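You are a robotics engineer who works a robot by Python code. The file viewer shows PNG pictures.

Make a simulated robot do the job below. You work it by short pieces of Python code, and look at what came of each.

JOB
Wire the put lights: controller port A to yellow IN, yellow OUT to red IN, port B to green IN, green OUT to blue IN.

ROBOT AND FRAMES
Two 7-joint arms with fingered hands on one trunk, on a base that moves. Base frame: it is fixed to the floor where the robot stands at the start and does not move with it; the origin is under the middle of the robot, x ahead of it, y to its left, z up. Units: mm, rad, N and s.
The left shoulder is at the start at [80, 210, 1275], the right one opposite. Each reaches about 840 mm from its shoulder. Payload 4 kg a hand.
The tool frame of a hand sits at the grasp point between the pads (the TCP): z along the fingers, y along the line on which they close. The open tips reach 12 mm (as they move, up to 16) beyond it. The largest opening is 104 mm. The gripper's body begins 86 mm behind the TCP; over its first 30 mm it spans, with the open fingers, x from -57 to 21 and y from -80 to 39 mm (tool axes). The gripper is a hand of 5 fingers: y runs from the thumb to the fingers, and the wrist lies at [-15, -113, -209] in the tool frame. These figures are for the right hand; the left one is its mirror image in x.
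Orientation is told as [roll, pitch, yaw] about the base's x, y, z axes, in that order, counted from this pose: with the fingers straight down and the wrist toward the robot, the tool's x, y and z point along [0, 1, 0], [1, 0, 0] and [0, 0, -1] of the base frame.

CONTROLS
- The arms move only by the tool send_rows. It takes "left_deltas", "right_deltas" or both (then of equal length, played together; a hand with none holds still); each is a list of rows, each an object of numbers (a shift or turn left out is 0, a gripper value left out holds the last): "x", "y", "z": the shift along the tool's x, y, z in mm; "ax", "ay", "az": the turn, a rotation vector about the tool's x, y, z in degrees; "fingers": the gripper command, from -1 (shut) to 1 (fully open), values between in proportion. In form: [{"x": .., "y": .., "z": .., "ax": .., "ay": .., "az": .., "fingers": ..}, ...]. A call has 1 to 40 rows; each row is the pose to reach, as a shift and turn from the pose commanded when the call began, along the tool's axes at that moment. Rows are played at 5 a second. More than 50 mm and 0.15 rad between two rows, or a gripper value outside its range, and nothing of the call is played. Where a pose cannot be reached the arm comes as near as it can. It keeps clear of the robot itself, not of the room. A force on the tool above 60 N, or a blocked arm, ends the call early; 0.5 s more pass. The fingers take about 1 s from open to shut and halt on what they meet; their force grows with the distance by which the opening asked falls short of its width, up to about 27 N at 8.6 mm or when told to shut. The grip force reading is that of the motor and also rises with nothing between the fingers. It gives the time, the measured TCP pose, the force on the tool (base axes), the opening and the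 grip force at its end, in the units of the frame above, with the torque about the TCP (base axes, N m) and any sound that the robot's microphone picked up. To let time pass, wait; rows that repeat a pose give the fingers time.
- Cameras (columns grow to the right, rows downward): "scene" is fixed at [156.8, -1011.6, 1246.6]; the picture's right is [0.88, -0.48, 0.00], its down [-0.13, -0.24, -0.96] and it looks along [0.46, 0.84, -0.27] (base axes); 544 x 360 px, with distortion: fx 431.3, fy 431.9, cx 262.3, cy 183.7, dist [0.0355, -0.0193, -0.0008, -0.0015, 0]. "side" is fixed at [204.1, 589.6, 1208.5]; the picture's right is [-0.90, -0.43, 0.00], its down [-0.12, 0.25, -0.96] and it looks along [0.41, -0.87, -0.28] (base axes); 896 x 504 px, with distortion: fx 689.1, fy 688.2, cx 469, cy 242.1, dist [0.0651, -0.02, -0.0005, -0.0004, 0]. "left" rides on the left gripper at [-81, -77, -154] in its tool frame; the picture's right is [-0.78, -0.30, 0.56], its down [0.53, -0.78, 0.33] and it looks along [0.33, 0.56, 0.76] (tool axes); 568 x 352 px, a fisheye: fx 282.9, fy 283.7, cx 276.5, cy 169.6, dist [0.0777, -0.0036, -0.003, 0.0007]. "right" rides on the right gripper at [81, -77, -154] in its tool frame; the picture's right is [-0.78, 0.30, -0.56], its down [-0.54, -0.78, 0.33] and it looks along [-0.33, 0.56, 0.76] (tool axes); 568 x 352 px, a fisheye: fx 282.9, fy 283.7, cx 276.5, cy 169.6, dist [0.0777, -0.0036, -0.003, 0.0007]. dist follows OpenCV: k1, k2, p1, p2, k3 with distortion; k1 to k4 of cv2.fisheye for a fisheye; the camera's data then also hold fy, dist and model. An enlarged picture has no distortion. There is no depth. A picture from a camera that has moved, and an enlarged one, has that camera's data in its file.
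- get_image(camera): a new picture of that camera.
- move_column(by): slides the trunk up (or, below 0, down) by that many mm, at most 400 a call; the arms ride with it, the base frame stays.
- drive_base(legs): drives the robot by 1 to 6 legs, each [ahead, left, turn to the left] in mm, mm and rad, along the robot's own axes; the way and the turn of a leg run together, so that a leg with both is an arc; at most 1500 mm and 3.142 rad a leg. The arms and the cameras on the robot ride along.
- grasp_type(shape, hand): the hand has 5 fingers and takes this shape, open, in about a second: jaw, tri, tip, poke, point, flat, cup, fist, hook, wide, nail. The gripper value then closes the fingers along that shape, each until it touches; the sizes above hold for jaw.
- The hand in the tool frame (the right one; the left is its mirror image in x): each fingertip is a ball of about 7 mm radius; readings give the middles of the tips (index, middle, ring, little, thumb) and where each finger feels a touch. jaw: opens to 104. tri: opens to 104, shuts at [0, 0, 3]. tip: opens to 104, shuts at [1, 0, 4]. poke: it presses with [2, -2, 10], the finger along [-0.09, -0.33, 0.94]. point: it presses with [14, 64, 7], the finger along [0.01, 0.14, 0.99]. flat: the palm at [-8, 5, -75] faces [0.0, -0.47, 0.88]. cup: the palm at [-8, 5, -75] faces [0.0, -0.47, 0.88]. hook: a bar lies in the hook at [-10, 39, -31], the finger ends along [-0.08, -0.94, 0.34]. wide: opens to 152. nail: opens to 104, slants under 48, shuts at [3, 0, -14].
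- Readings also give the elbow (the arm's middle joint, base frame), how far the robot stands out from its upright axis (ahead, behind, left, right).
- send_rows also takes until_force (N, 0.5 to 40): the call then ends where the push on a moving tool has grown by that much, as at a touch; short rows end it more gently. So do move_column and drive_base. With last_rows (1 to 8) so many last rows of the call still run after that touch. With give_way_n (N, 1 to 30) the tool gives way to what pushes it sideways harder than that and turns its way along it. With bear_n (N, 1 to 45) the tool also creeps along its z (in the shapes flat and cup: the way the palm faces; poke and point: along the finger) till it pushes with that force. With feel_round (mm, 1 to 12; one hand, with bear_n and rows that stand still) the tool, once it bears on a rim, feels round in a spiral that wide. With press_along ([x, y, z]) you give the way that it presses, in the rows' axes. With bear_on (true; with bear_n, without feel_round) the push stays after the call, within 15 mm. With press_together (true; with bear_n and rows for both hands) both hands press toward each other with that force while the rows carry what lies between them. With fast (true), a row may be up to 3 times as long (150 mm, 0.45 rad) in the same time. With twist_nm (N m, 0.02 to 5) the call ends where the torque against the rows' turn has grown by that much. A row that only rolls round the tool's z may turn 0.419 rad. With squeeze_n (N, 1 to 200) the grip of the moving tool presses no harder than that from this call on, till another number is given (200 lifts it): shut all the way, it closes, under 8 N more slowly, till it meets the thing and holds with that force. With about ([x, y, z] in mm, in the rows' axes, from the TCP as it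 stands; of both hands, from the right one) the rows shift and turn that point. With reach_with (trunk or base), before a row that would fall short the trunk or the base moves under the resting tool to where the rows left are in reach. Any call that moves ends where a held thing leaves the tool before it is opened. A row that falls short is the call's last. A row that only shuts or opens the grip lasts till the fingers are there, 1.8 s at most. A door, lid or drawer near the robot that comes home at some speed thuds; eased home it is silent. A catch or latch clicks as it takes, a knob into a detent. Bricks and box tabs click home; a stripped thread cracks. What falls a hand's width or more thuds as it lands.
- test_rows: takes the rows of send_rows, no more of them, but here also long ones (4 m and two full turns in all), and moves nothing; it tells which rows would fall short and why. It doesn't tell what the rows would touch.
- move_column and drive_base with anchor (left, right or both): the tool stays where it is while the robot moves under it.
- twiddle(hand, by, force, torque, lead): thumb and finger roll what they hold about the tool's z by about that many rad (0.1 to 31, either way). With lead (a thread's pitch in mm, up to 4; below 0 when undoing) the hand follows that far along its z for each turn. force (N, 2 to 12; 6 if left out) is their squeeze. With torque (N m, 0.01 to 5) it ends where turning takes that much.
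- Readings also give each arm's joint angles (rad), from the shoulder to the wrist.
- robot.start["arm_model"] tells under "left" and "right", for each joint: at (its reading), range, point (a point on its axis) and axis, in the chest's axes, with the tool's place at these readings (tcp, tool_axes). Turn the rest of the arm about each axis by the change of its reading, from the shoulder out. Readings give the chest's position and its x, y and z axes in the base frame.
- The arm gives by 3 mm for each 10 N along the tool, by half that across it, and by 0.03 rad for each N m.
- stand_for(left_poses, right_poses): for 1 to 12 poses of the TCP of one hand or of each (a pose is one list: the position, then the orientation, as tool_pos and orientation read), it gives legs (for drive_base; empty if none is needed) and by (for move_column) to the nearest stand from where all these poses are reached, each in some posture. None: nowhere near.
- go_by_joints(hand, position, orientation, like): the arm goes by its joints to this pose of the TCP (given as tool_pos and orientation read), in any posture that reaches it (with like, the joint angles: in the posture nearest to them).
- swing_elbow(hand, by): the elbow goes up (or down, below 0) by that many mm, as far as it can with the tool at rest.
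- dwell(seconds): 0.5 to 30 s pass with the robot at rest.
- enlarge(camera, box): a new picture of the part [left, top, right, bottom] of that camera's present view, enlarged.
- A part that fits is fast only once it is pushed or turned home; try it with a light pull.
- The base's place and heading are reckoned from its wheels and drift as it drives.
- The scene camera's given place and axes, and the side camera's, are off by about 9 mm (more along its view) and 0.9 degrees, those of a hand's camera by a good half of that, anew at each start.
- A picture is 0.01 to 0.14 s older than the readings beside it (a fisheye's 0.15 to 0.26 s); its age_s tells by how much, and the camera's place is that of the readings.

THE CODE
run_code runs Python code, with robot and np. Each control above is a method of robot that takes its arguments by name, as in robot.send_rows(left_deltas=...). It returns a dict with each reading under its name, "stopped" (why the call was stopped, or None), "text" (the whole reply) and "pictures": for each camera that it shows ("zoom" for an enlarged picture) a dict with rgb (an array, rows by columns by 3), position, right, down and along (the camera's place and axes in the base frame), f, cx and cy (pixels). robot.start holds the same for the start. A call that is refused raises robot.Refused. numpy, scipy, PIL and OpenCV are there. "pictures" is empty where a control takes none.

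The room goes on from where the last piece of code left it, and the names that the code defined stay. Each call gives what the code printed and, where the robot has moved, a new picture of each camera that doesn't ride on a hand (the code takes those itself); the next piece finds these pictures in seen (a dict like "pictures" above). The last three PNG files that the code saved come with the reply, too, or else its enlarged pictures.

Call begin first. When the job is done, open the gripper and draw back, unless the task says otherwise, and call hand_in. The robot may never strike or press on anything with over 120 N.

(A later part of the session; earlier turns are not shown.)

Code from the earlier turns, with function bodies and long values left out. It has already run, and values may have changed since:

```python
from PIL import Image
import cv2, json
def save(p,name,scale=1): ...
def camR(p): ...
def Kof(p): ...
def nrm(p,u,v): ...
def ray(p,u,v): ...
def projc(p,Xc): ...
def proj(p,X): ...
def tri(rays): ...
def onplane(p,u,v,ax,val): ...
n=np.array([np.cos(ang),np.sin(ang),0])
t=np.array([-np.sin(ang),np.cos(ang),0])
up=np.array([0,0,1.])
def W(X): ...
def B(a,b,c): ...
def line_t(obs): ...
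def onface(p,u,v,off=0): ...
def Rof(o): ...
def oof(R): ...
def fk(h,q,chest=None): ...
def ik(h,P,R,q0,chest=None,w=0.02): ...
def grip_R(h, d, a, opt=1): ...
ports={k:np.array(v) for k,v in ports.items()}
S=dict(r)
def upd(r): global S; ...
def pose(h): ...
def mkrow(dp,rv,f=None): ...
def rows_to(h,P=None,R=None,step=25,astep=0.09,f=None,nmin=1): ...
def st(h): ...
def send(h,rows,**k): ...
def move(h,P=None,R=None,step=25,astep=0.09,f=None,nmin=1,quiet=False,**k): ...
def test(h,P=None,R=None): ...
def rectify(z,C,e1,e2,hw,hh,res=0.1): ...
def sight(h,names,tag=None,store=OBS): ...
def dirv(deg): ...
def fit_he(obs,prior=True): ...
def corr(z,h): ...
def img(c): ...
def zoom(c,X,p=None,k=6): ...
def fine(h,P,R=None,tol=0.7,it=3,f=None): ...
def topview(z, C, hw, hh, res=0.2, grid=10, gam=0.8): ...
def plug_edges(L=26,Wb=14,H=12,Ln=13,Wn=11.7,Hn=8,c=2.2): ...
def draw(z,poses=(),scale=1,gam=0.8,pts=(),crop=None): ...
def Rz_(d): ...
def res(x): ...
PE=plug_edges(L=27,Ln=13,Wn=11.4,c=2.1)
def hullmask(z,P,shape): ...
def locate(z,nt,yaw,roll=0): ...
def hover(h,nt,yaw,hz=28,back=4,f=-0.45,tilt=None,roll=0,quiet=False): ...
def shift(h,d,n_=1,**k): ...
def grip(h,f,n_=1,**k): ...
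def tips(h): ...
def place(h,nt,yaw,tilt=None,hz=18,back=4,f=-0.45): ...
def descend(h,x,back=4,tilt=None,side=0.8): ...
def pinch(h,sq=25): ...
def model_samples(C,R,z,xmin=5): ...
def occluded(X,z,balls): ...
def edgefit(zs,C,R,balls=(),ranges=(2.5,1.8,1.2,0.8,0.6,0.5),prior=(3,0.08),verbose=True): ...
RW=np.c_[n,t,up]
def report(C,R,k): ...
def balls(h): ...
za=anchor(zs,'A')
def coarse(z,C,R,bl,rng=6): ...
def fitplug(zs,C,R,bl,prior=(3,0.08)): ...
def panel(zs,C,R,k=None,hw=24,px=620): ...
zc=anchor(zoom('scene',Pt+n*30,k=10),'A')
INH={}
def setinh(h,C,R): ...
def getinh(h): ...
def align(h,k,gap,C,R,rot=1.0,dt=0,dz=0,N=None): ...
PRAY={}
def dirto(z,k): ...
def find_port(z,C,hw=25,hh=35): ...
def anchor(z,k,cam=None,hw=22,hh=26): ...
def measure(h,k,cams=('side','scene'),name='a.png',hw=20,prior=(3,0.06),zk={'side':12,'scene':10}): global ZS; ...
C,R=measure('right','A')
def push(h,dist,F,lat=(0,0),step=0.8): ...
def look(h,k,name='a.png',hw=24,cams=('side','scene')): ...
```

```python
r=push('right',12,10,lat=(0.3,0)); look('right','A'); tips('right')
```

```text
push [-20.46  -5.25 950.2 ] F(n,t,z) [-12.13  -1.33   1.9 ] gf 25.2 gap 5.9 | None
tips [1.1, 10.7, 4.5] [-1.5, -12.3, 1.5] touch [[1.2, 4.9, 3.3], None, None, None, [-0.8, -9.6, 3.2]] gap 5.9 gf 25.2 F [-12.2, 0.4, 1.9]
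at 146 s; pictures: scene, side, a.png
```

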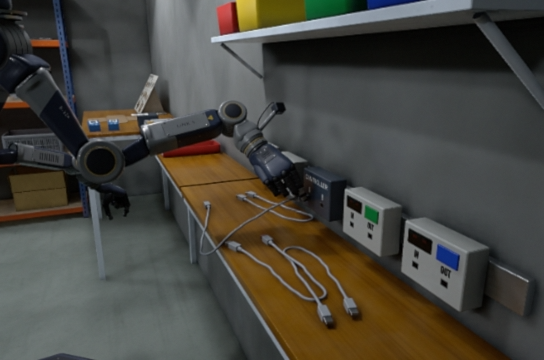

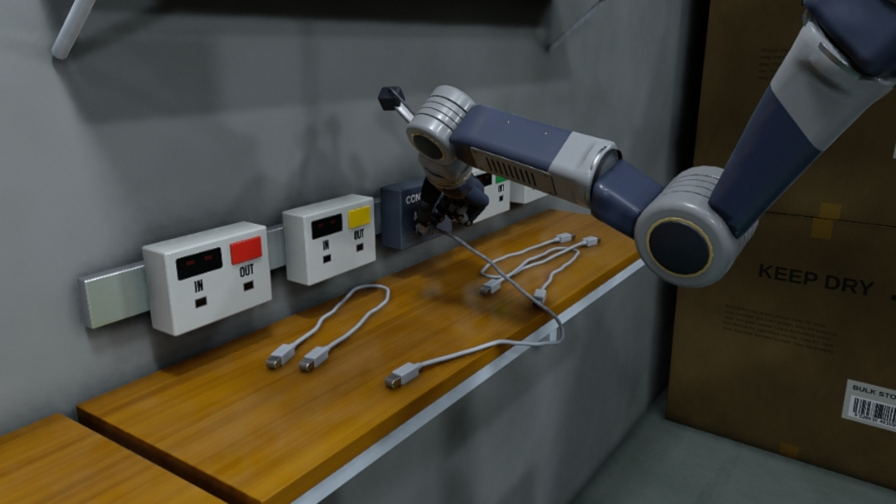

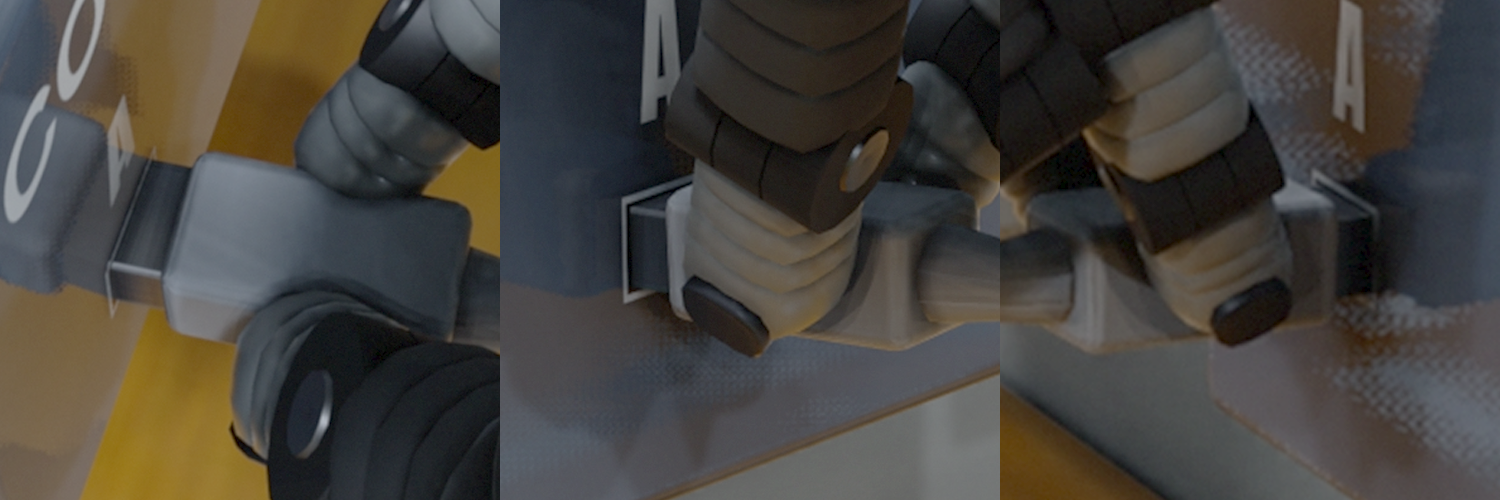

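```python
r=push('right',8,8,lat=(0,-0.8),step=0.6); look('right','A'); tips('right'); print(r['text'][-600:])
```

```text
push [-16.08  -4.12 949.2 ] F(n,t,z) [-7.38 -0.65  0.4 ] gf 24.4 gap 5.5 | stopped in row 14 (right hand): the force on the tool changed by as much as was asked; the commanded pose now lies on the row's line, as far along as the tool got
   >> heard: snap
tips [1.1, 10.7, 4.5] [-0.6, -13.5, 2.4] touch [[1.0, 5.3, 3.6], None, None, None, [-0.2, -8.7, 2.5]] gap 5.5 gf 24.4 F [-7.4, 0.4, 0.4]
right_joint angles: [0.515, 0.742, -0.417, 1.063, -0.454, -1.29, 1.834]
right_elbow: [282.9, -76.7, 1040.8]
right joints allow a turn about the tool's z of: [1.571, -1.571]
trunk travel left (down, up): [-650.0, 190.0]
robot x, y, heading: [47.1, 237.5, -0.003]
stands out: [645.0, 270.0, 358.0, 521.0]
chest position: [44.1, 235.3, 1274.6]
chest axes: [[1.0, -0.0014, -0.0003], [0.0014, 1.0, 0.0003], [0.0003, -0.0003, 1.0]]
heard: snap
stopped in row 14 (right hand): the force on the tool changed by as much as was asked; the commanded pose now lies on the row's line, as far along as the tool got
at 149 s; pictures: scene, side, a.png
```

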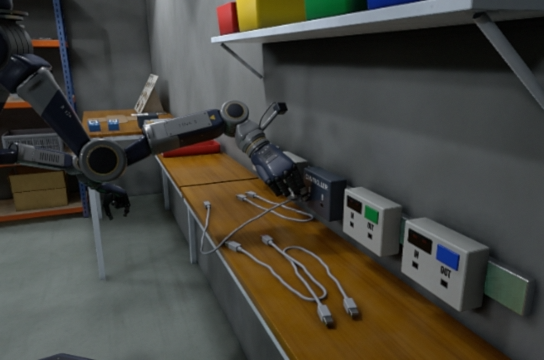

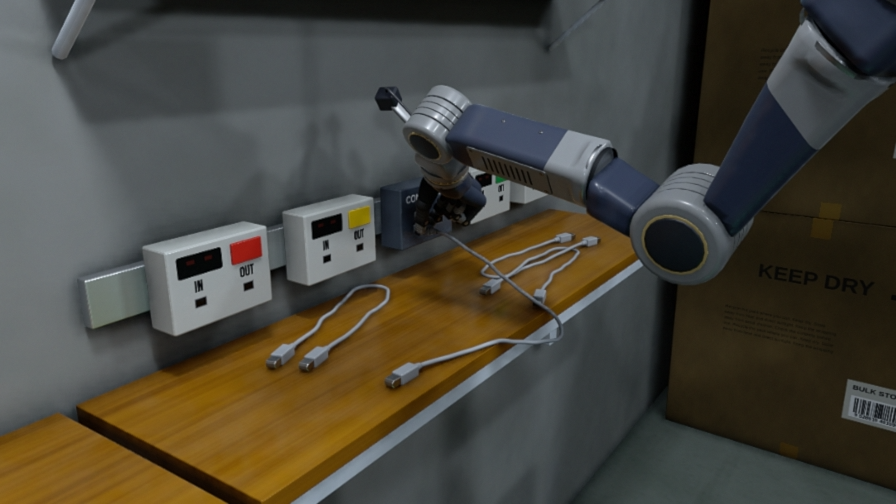

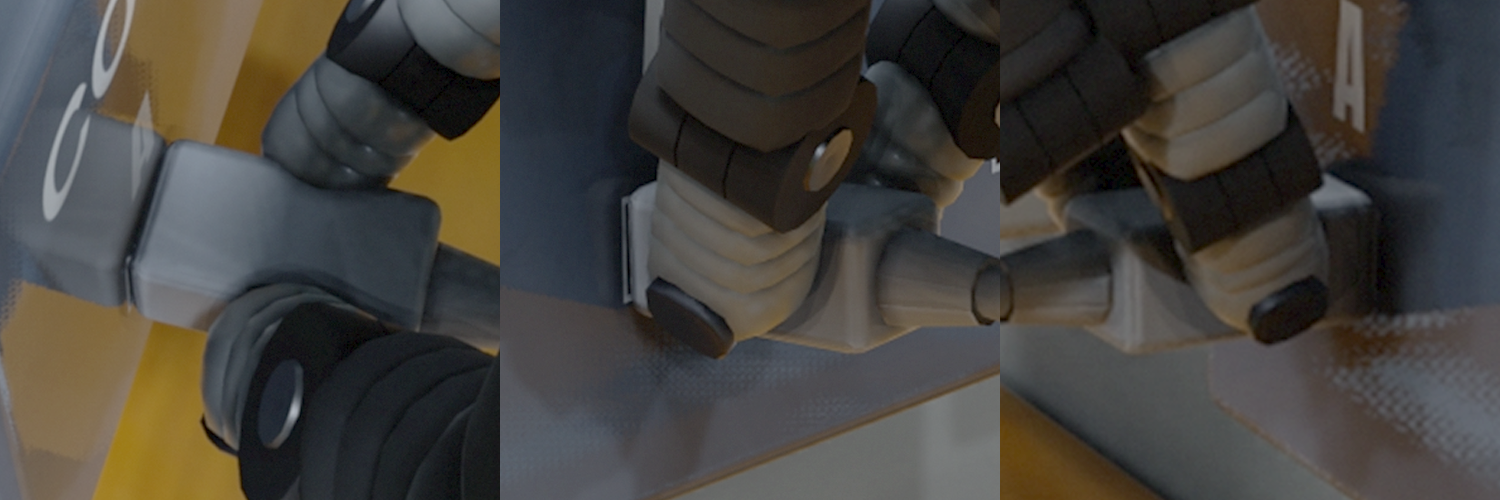

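```python
def pull(h,dist,F,step=0.6):
    _,Rt=pose(h); N=int(np.ceil(dist/step))
    r=send(h,[mkrow(Rt.T@(-n*dist*(i+1)/N),np.zeros(3)) for i in range(N)],**({'until_force':F} if F else {}))
    upd(robot.dwell(seconds=0.6))
    print('pull',W(pose(h)[0]),'F(n,t,z)',RW.T@np.array(S[h+'_mean force']),'|',r['stopped'],[l for l in r['text'].split('\n') if 'heard' in l])
r=push('right',4,6,step=0.6); look('right','A','a.png')
pull('right',7,None)
pull('right',2.4,None); look('right','A','b.png')
```

```text
push [-16.18  -4.13 949.1 ] F(n,t,z) [-7.01 -0.4   2.1 ] gf 25.0 gap 5.5 | stopped in row 7 (right hand): the force on the tool changed by as much as was asked; the commanded pose now lies on the row's line, as far along as the tool got
pull [-17.88  -3.56 949.2 ] F(n,t,z) [ 6.66 -1.71 -1.64] | None []
pull [-20.12  -3.38 948.2 ] F(n,t,z) [ 9.66 -1.62 -1.23] | None []
at 156 s; pictures: scene, side, a.png, b.png
```

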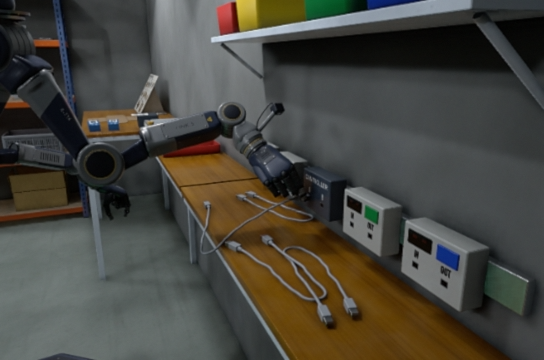

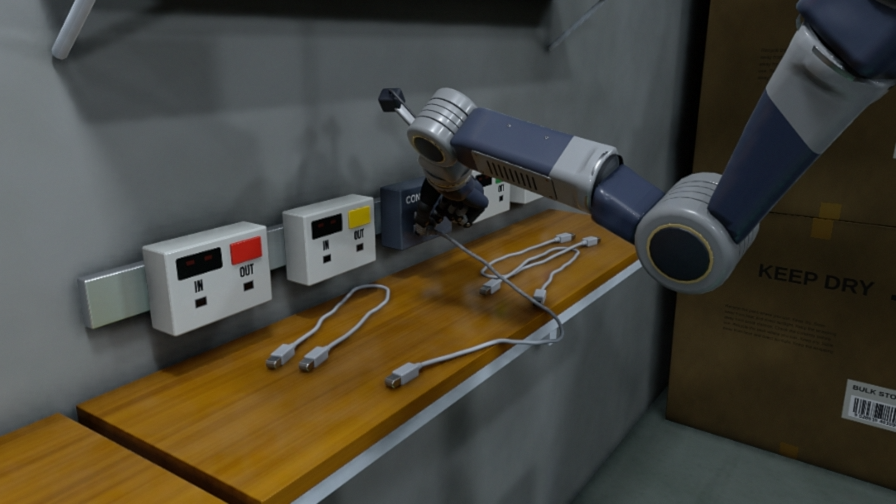

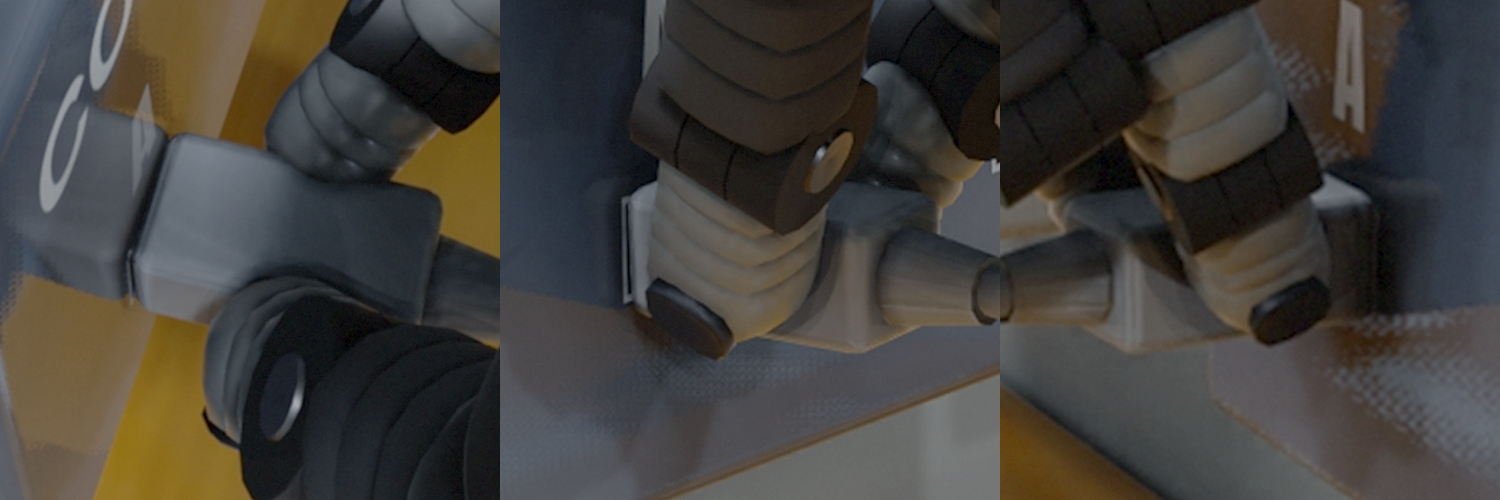

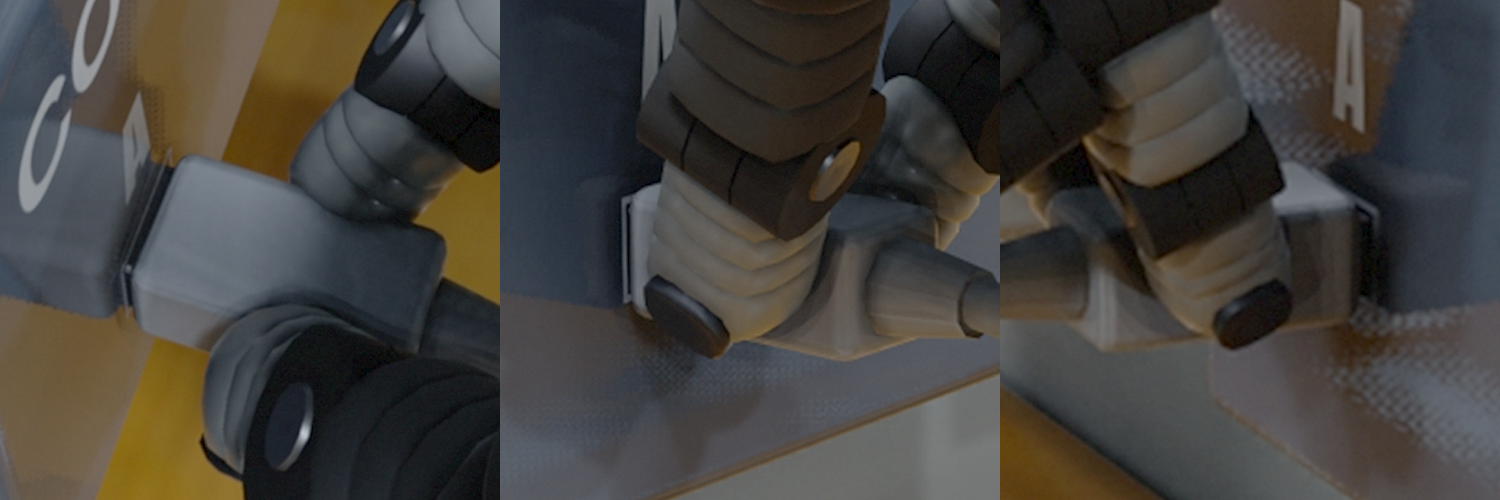

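```python
r=push('right',11,18,lat=(-0.3,0.3),step=0.8); look('right','A','a.png')
def relax(h):
    upd(robot.dwell(seconds=0.6)); F=np.array(S[h+'_mean force'])
    shift(h,F*0.35); upd(robot.dwell(seconds=0.6)); print('relaxed F',RW.T@np.array(S[h+'_mean force']))
def release(h):
    grip(h,-0.72,2); grip(h,-0.5,2); tips(h)
    shift(h,up*22-n*10,4); shift(h,up*40-n*45,4)
relax('right'); release('right')
look('right','A','b.png')
save(zoom('side',B(-100,120,880),k=2),'c.png')
```

```text
push [-16.66  -5.71 949.7 ] F(n,t,z) [-7.83 -3.14  2.  ] gf 25.1 gap 5.4 | None
relaxed F [-3.63 -2.12 -0.56]
tips [0.5, 20.2, 3.5] [0.3, -22.5, 3.5] touch None gap 25.3 gf 0.2 F [-0.6, -1.0, -0.3]
at 166 s; pictures: scene, side, a.png, b.png, c.png
```

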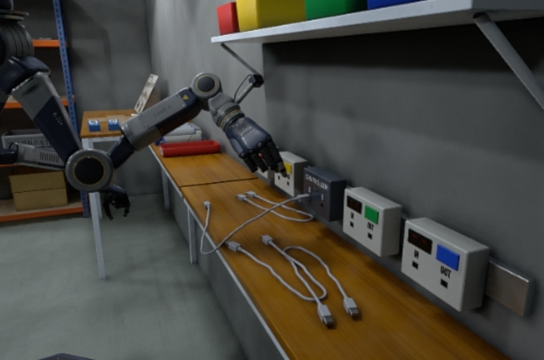

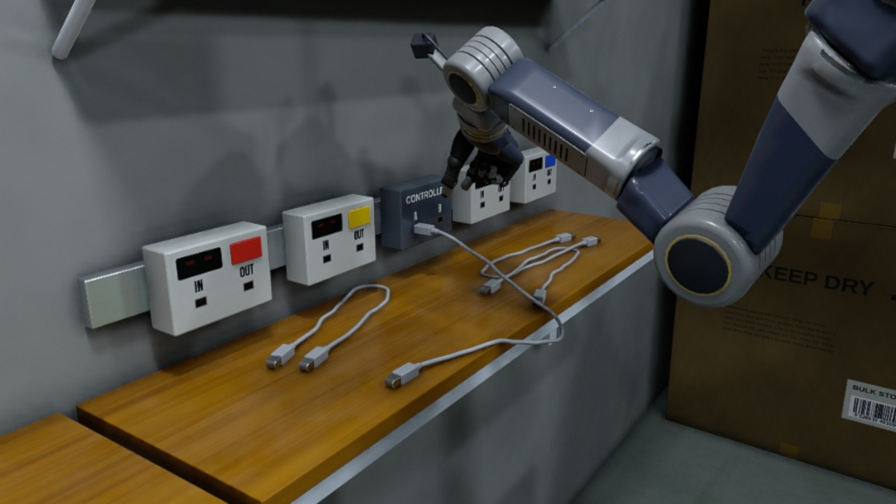

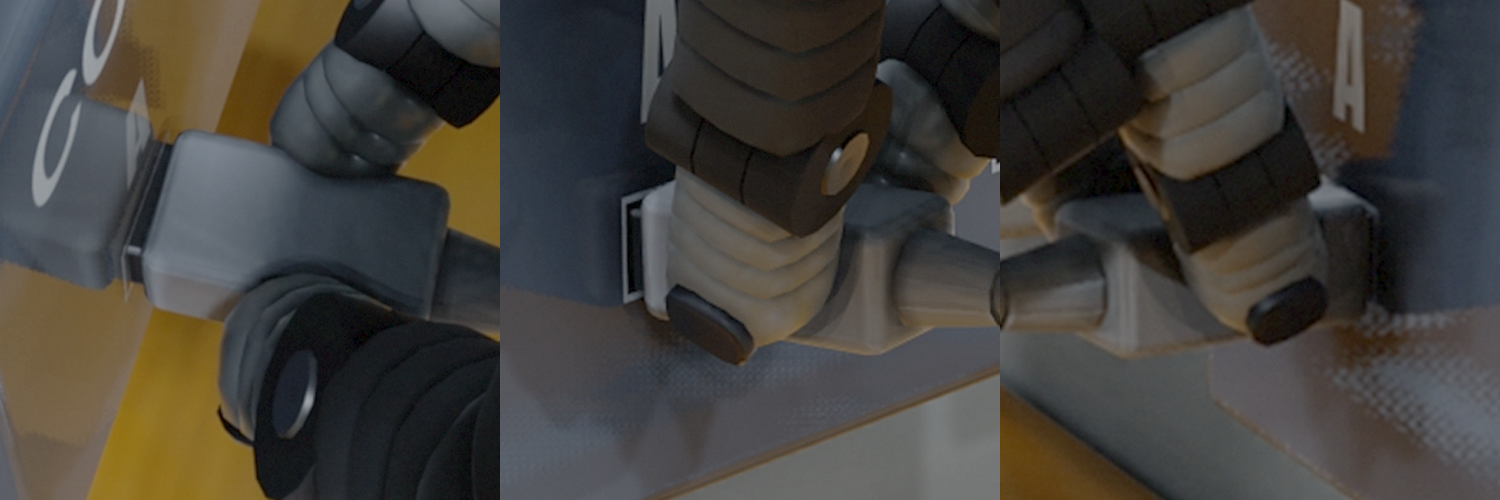

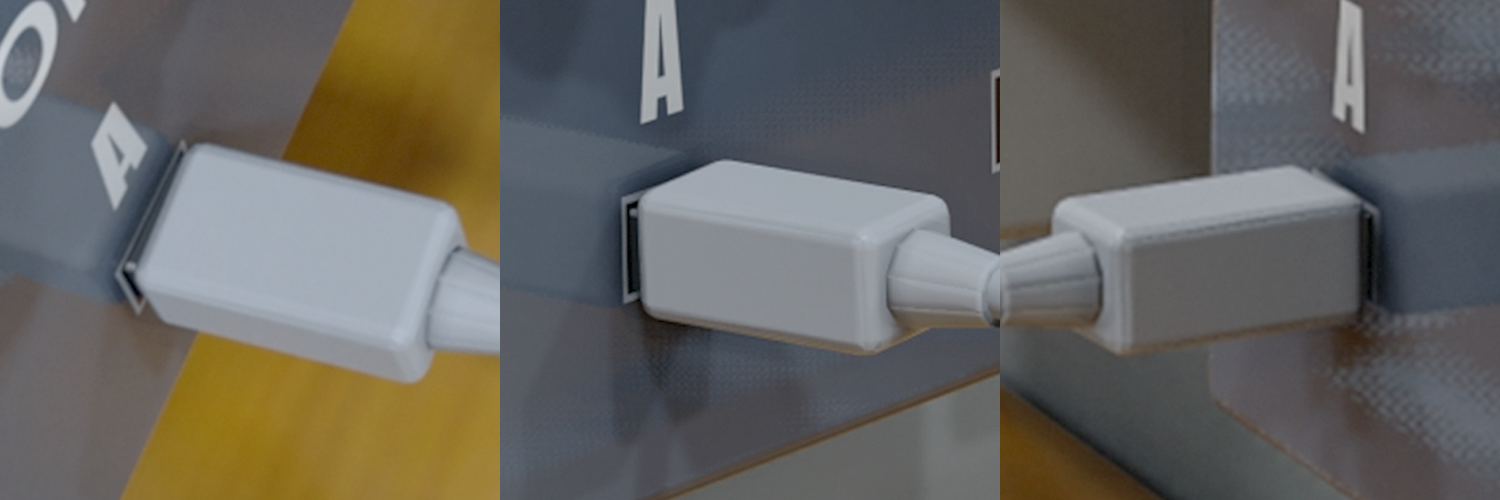

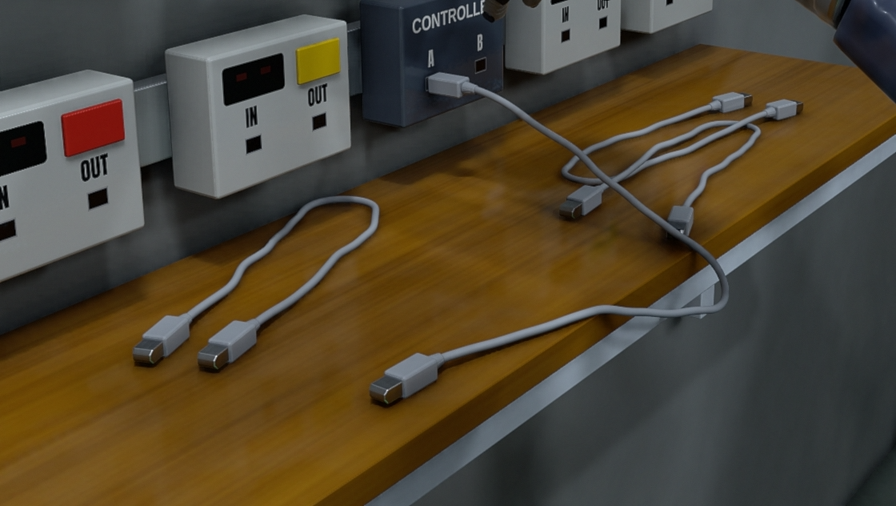

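```python
def model_samples(C,R,z,xmin=5):
    out=[]; cam=R.T@(z['position']-C)
    if BODYONLY: xmin=-20
    for a,b,ns in PE:
        a=np.array(a,float);b=np.array(b,float); n1,n2=[np.array(m,float)/np.linalg.norm(m) for m in ns]
        body=max(abs(a[1]),abs(b[1]))>6.5
        if np.allclose(n1,n2) or (BODYONLY and not body): continue
        r=1.2 if body else 0.35
        L=np.linalg.norm(b-a); e=(b-a)/L
        for s in np.arange(r+0.6,L-r-0.5,0.7):
            p=a+e*s
            if p[0]<xmin: continue
            v=cam-p; v/=np.linalg.norm(v); v1,v2=n1@v,n2@v
            if max(v1,v2)<0.05: continue
            m=(n1+n2)/(1+n1@n2); pc=p-r*m
            if min(v1,v2)<0.05:
                o=np.cross(e,v); o/=np.linalg.norm(o); o*=np.sign(o@m); q=pc+r*o; w=1
            else: q=pc+r*m/np.linalg.norm(m); w=0.3 if body else 0.6
            ts=np.arange(1.5,30,0.7)[:,None]*v+q
            if np.any((abs(ts[:,0])<13.2)&(abs(ts[:,1])<6.7)&(abs(ts[:,2])<5.7)) or np.any((ts[:,0]>13)&(ts[:,0]<25)&(abs(ts[:,1])<5.4)&(abs(ts[:,2])<3.7)) or np.any((ts[:,0]<-13)&(ts[:,0]>-24)&(np.hypot(ts[:,1],ts[:,2])<4.8)): continue
            out.append((q,e,w))
    return out
BODYONLY=False
def seated(k,cams=('side','scene'),name='a.png',g0=1.5):
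    global BODYONLY; BODYONLY=True
    try:
        c=ports[k]-n*12; zs=[anchor(zoom(cm,c,k={'side':12,'scene':10}[cm]),k,cm) for cm in cams]
        C,R,q=edgefit(zs,ports[k]-n*(13.5+g0),RW,(),ranges=(1.5,1.2,0.9,0.7,0.5,0.5),prior=(2,0.04))
        print(k,'gap %.2f'%(-(C+R[:,0]*13.5-ports[k])@n),'q %.2f'%q); report(C,R,k)
        if name: panel(zs,C,R,None,hw=34,px=500).save(name)
    finally: BODYONLY=False
    return C,R
C,R=seated('A')
```

```text
A gap 2.00 q 0.59
nose tip rel port (n,t,z) [10.96  1.34  0.92] yaw,pitch(down+),roll [ 4.6  -1.38 -2.61]
at 166 s; pictures: a.png
```

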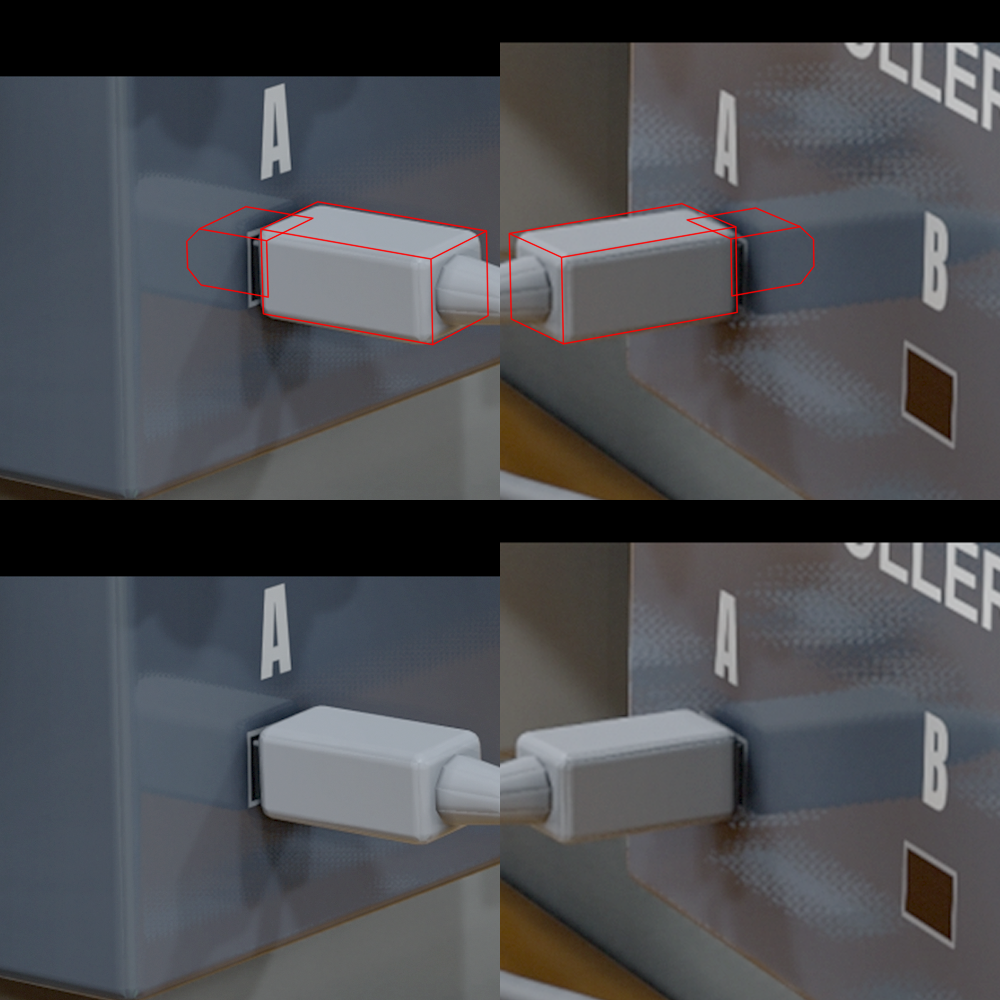

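```python
def regrip_pose(h,k,gap=1.5,dz=-2.5,dn=-1.5):
    c,r=INH[h]; Rt=RW@r.T; return ports[k]-n*(13.5+gap)-Rt@c+up*dz+n*dn,Rt
P,Rt=regrip_pose('right','A',2.0); print(W(P))
move('right',P+up*25-n*12,Rt,step=12); move('right',P,Rt,step=4,until_force=3); fine('right',P,Rt,tol=0.6,it=2)
look('right','A','a.png')
pinch('right'); print(RW.T@np.array(S['right_ft_force']))
look('right','A','b.png')
```

```text
[-20.64  -3.79 946.54]
  move right err 2.9 0.007 stop None
  move right err 1.9 0.005 stop None
tips [2.2, 10.9, 3.9] [0.3, -14.0, 2.5] touch [[1.2, 6.8, 3.9], None, None, None, [0.4, -7.9, 3.3]] gap 9.3 gf 6.9 F [-0.6, 0.9, 0.6]
tips [1.0, 10.2, 4.2] [0.2, -12.9, 3.2] touch [[0.8, 6.6, 3.9], None, None, None, [-0.1, -9.7, 2.8]] gap 8.0 gf 25.0 F [0.7, 1.1, -0.3]
[ 0.54  1.19 -0.3 ]
at 173 s; pictures: scene, side, a.png, b.png
```

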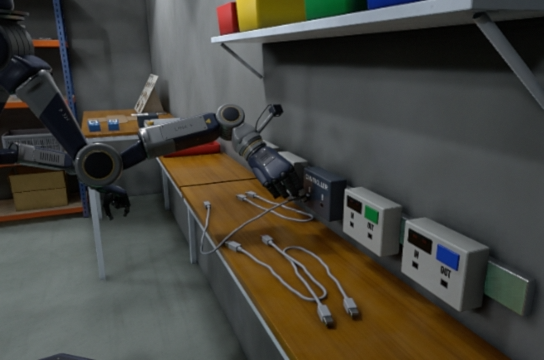

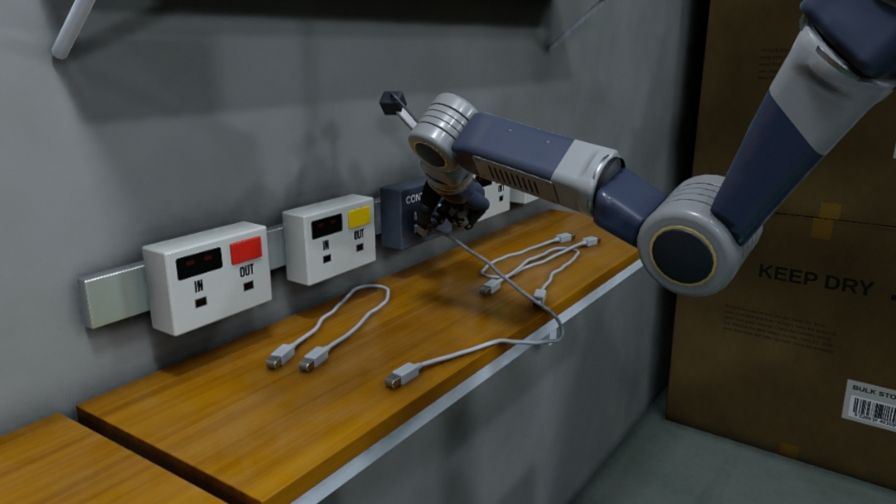

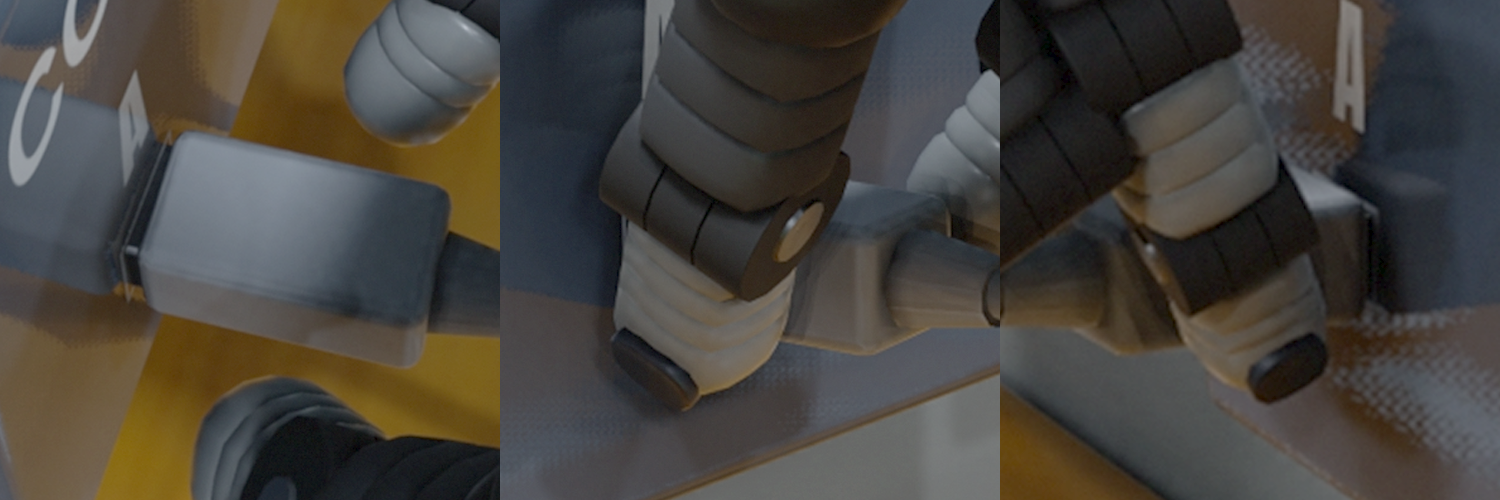

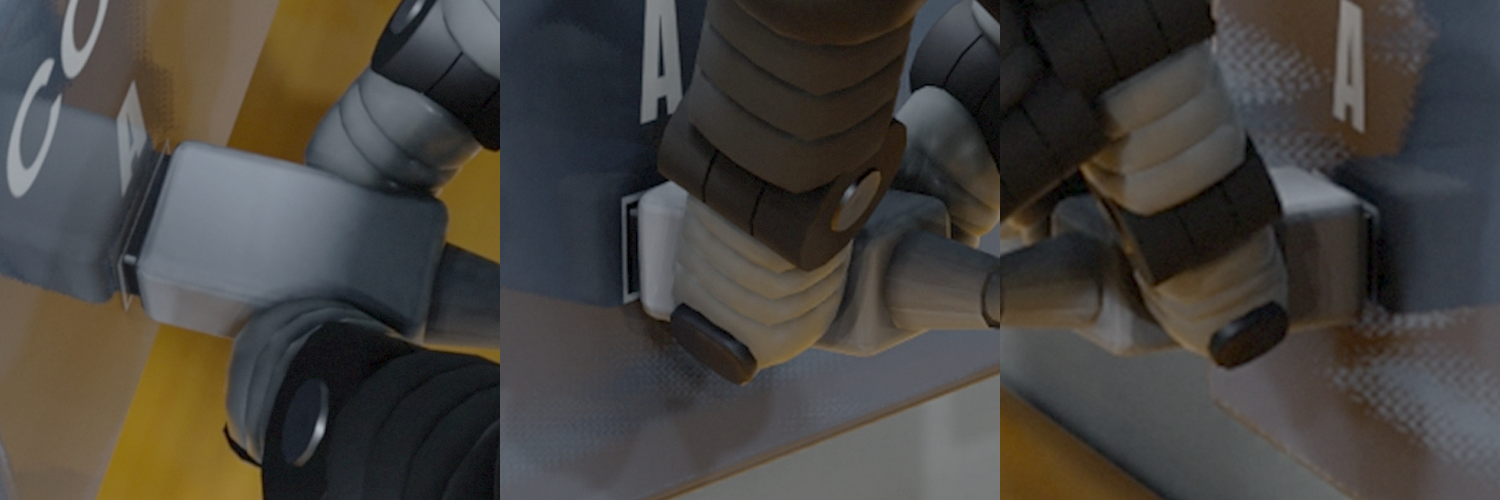

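```python
def press(h,Fmax=18,step=2.0,nmax=14,after=None,lat_gain=0.25):
    snapped=False
    for i in range(nmax):
        F=RW.T@np.array(S.get(h+'_mean force',S[h+'_ft_force'])) if i else np.zeros(3)
        l=np.clip(F[1:]*lat_gain,-0.6,0.6)*(abs(F[1:])>0.8)
        _,Rt=pose(h); d=Rt.T@(n*step+t*l[0]+up*l[1])
        r=send(h,[mkrow(d*0.5,np.zeros(3))]+[mkrow(d,np.zeros(3))]*4)
        F=RW.T@np.array(S.get(h+'_mean force',S[h+'_ft_force'])); hd=[l for l in r['text'].split('\n') if 'heard' in l]
        print(i,W(pose(h)[0]),F,'gap',S[h+'_finger_gap'],hd,r['stopped'] or '')
        snapped|=bool(hd)
        if -F[0]>Fmax or r['stopped']: break
    return snapped
press('right',17,2.0,8); look('right','A','a.png')
```

```text
0 [-19.36  -5.19 947.1 ] [-1.61  1.53  0.45] gap 7.9 [] 
1 [-18.89  -5.63 946.1 ] [-4.9   1.22  0.16] gap 7.9 [] 
2 [-17.54  -5.94 947.9 ] [-9.01  1.16  0.26] gap 7.7 [] 
3 [-15.54  -5.76 947.2 ] [-12.04   1.4    0.75] gap 7.7 [] 
4 [-15.3   -5.32 947.  ] [-13.34   1.05   1.5 ] gap 7.7 [] 
5 [-16.8   -4.72 948.2 ] [-16.42   1.73   0.41] gap 7.7 [] 
6 [-16.15  -4.33 946.5 ] [-17.95   1.99   2.32] gap 7.8 []
at 181 s; pictures: scene, side, a.png
```

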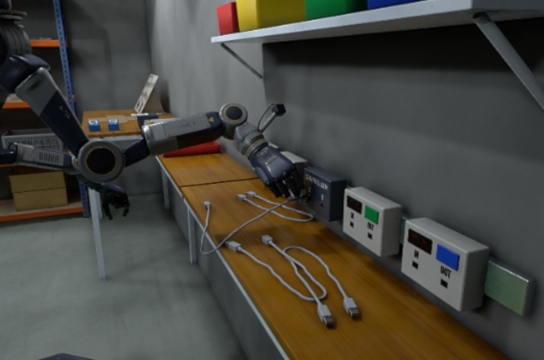

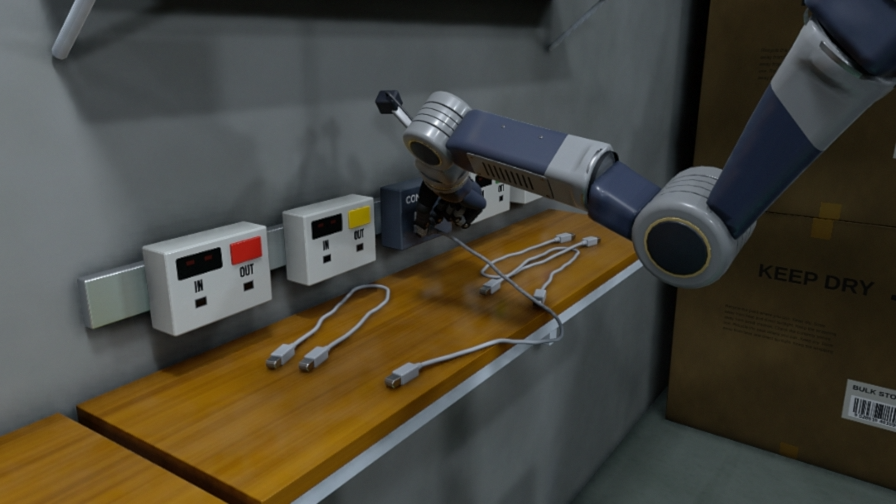

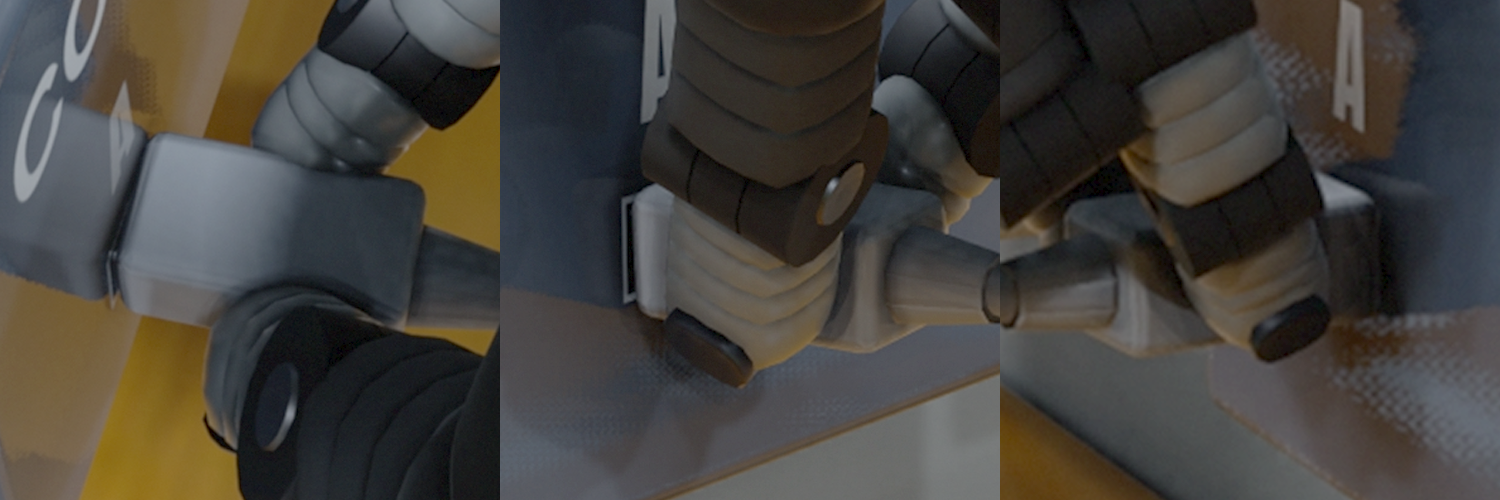

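```python
def relax(h,keep=2.0):
    for i in range(3):
        upd(robot.dwell(seconds=0.5)); F=np.array(S[h+'_mean force'])+n*keep
        if np.linalg.norm(F)<2.0: break
        shift(h,F*0.42,3)
    print('relaxed F',RW.T@np.array(S.get(h+'_mean force',S[h+'_ft_force'])))
relax('right'); release('right'); C,R=seated('A',g0=1)
```

```text
relaxed F [-2.05  0.21 -0.9 ]
tips [0.0, 21.3, 3.7] [0.5, -21.4, 2.0] touch None gap 25.3 gf 0.1 F [-0.6, -0.8, 0.1]
A gap 1.12 q 0.56
nose tip rel port (n,t,z) [11.85  1.29  0.92] yaw,pitch(down+),roll [ 3.32 -1.14 -2.6 ]
at 190 s; pictures: scene, side, a.png
```

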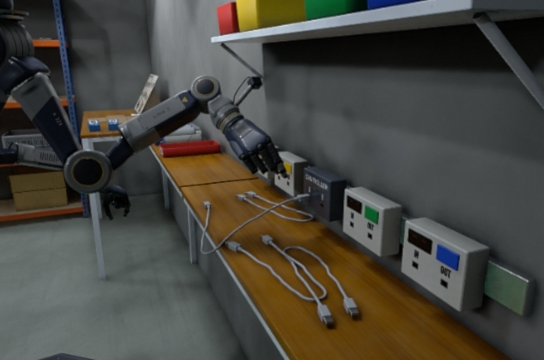

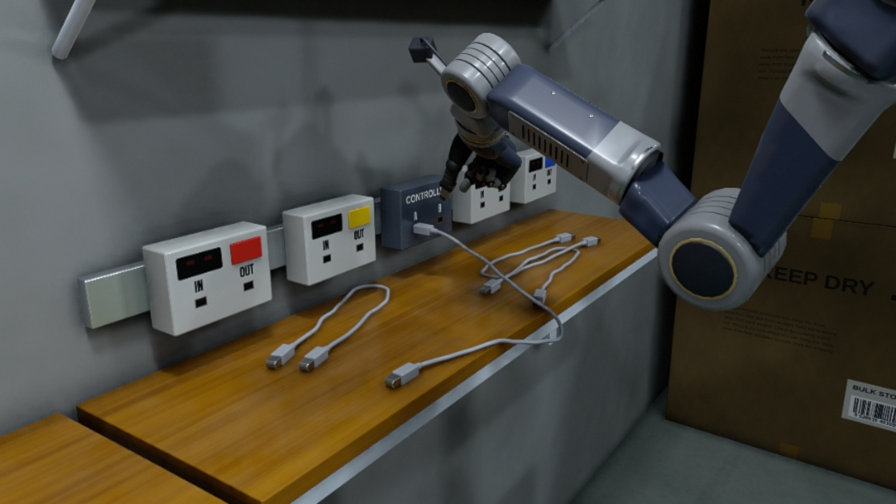

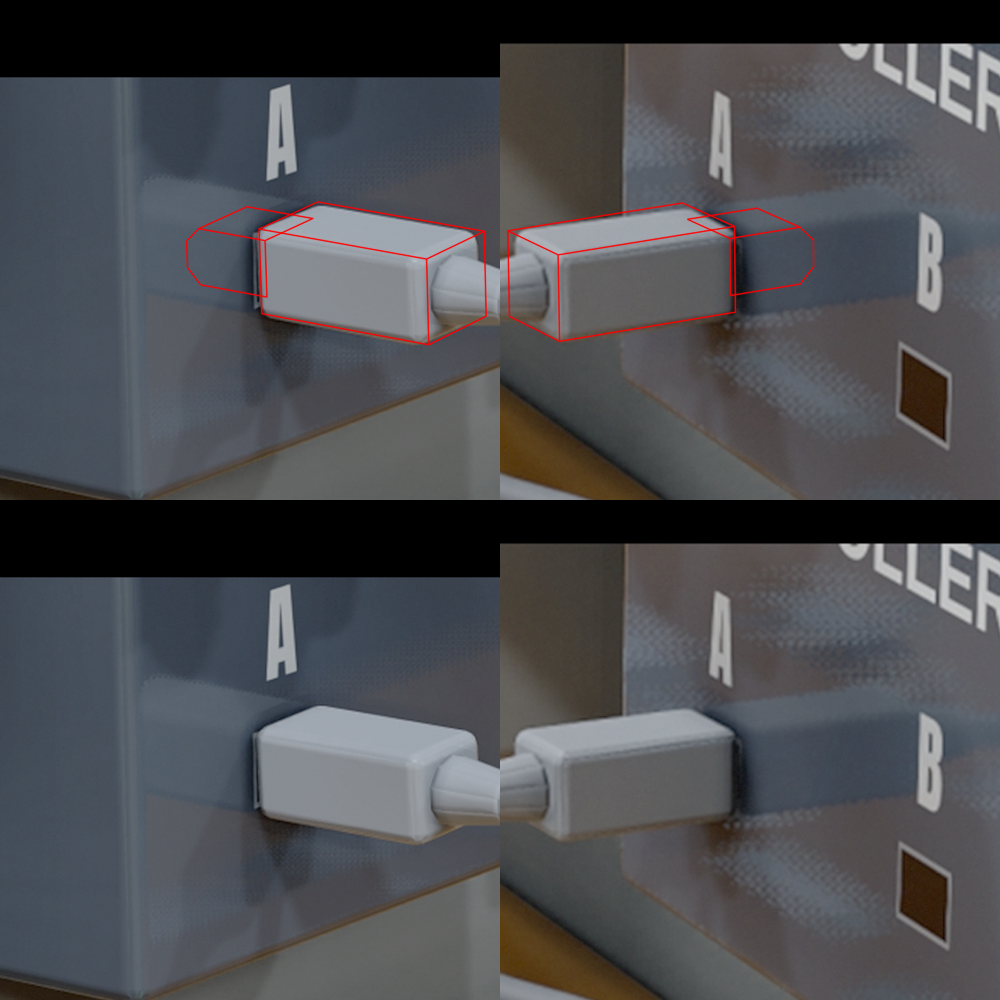

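```python
move('right',B(-120,130,1010),grip_R('right',dirv(50),35))
move('right',B(-120,240,950),grip_R('right',dirv(100),35))
for k in ['yIN','yOUT','redIN','B']:
    for cm,kk in(('side',12),('scene',10)):
        z=zoom(cm,ports[k],k=kk); uv,sc,im,sz=find_port(z,ports[k],25,25); print(k,cm,round(sc,2),None if sz is None else np.array(sz)); anchor(z,k,cm,25,25)
print(PRAY.keys())
x=hover('right',(-74,272),104)
p=img('right'); Image.fromarray(topview(p,(-90,270,863),230,140,res=0.5,grid=20)).save('b.png')
```

```text
move right err 1.6 0.008 stop None
  move right err 1.5 0.009 stop None
yIN side 0.99 [12.97  8.95]
yIN scene 0 None
  port not found scene yIN 0 None
yOUT side 0.47 [7.33 7.55]
  port not found side yOUT 0.4694357216358185 (np.float64(7.33214262649417), np.float64(7.546782380342484))
yOUT scene 0.98 [12.8   8.71]
redIN side 0.99 [12.97  8.96]
redIN scene 0 None
  port not found scene redIN 0 None
B side 0.5 [13.07  4.55]
  port not found side B 0.49988120794296265 (np.float64(13.06945651471615), np.float64(4.552024072408677))
B scene 0.89 [12.26  8.61]
dict_keys([('side', 'A'), ('scene', 'A'), ('side', 'yIN'), ('scene', 'yOUT'), ('side', 'redIN'), ('scene', 'B')])
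  move right err 3.9 0.001 stop None
  move right err 4.0 0.002 stop None
plug [-68.85 274.2  105.44] score 1.41
at 197 s; pictures: scene, side, a.png, b.png
```

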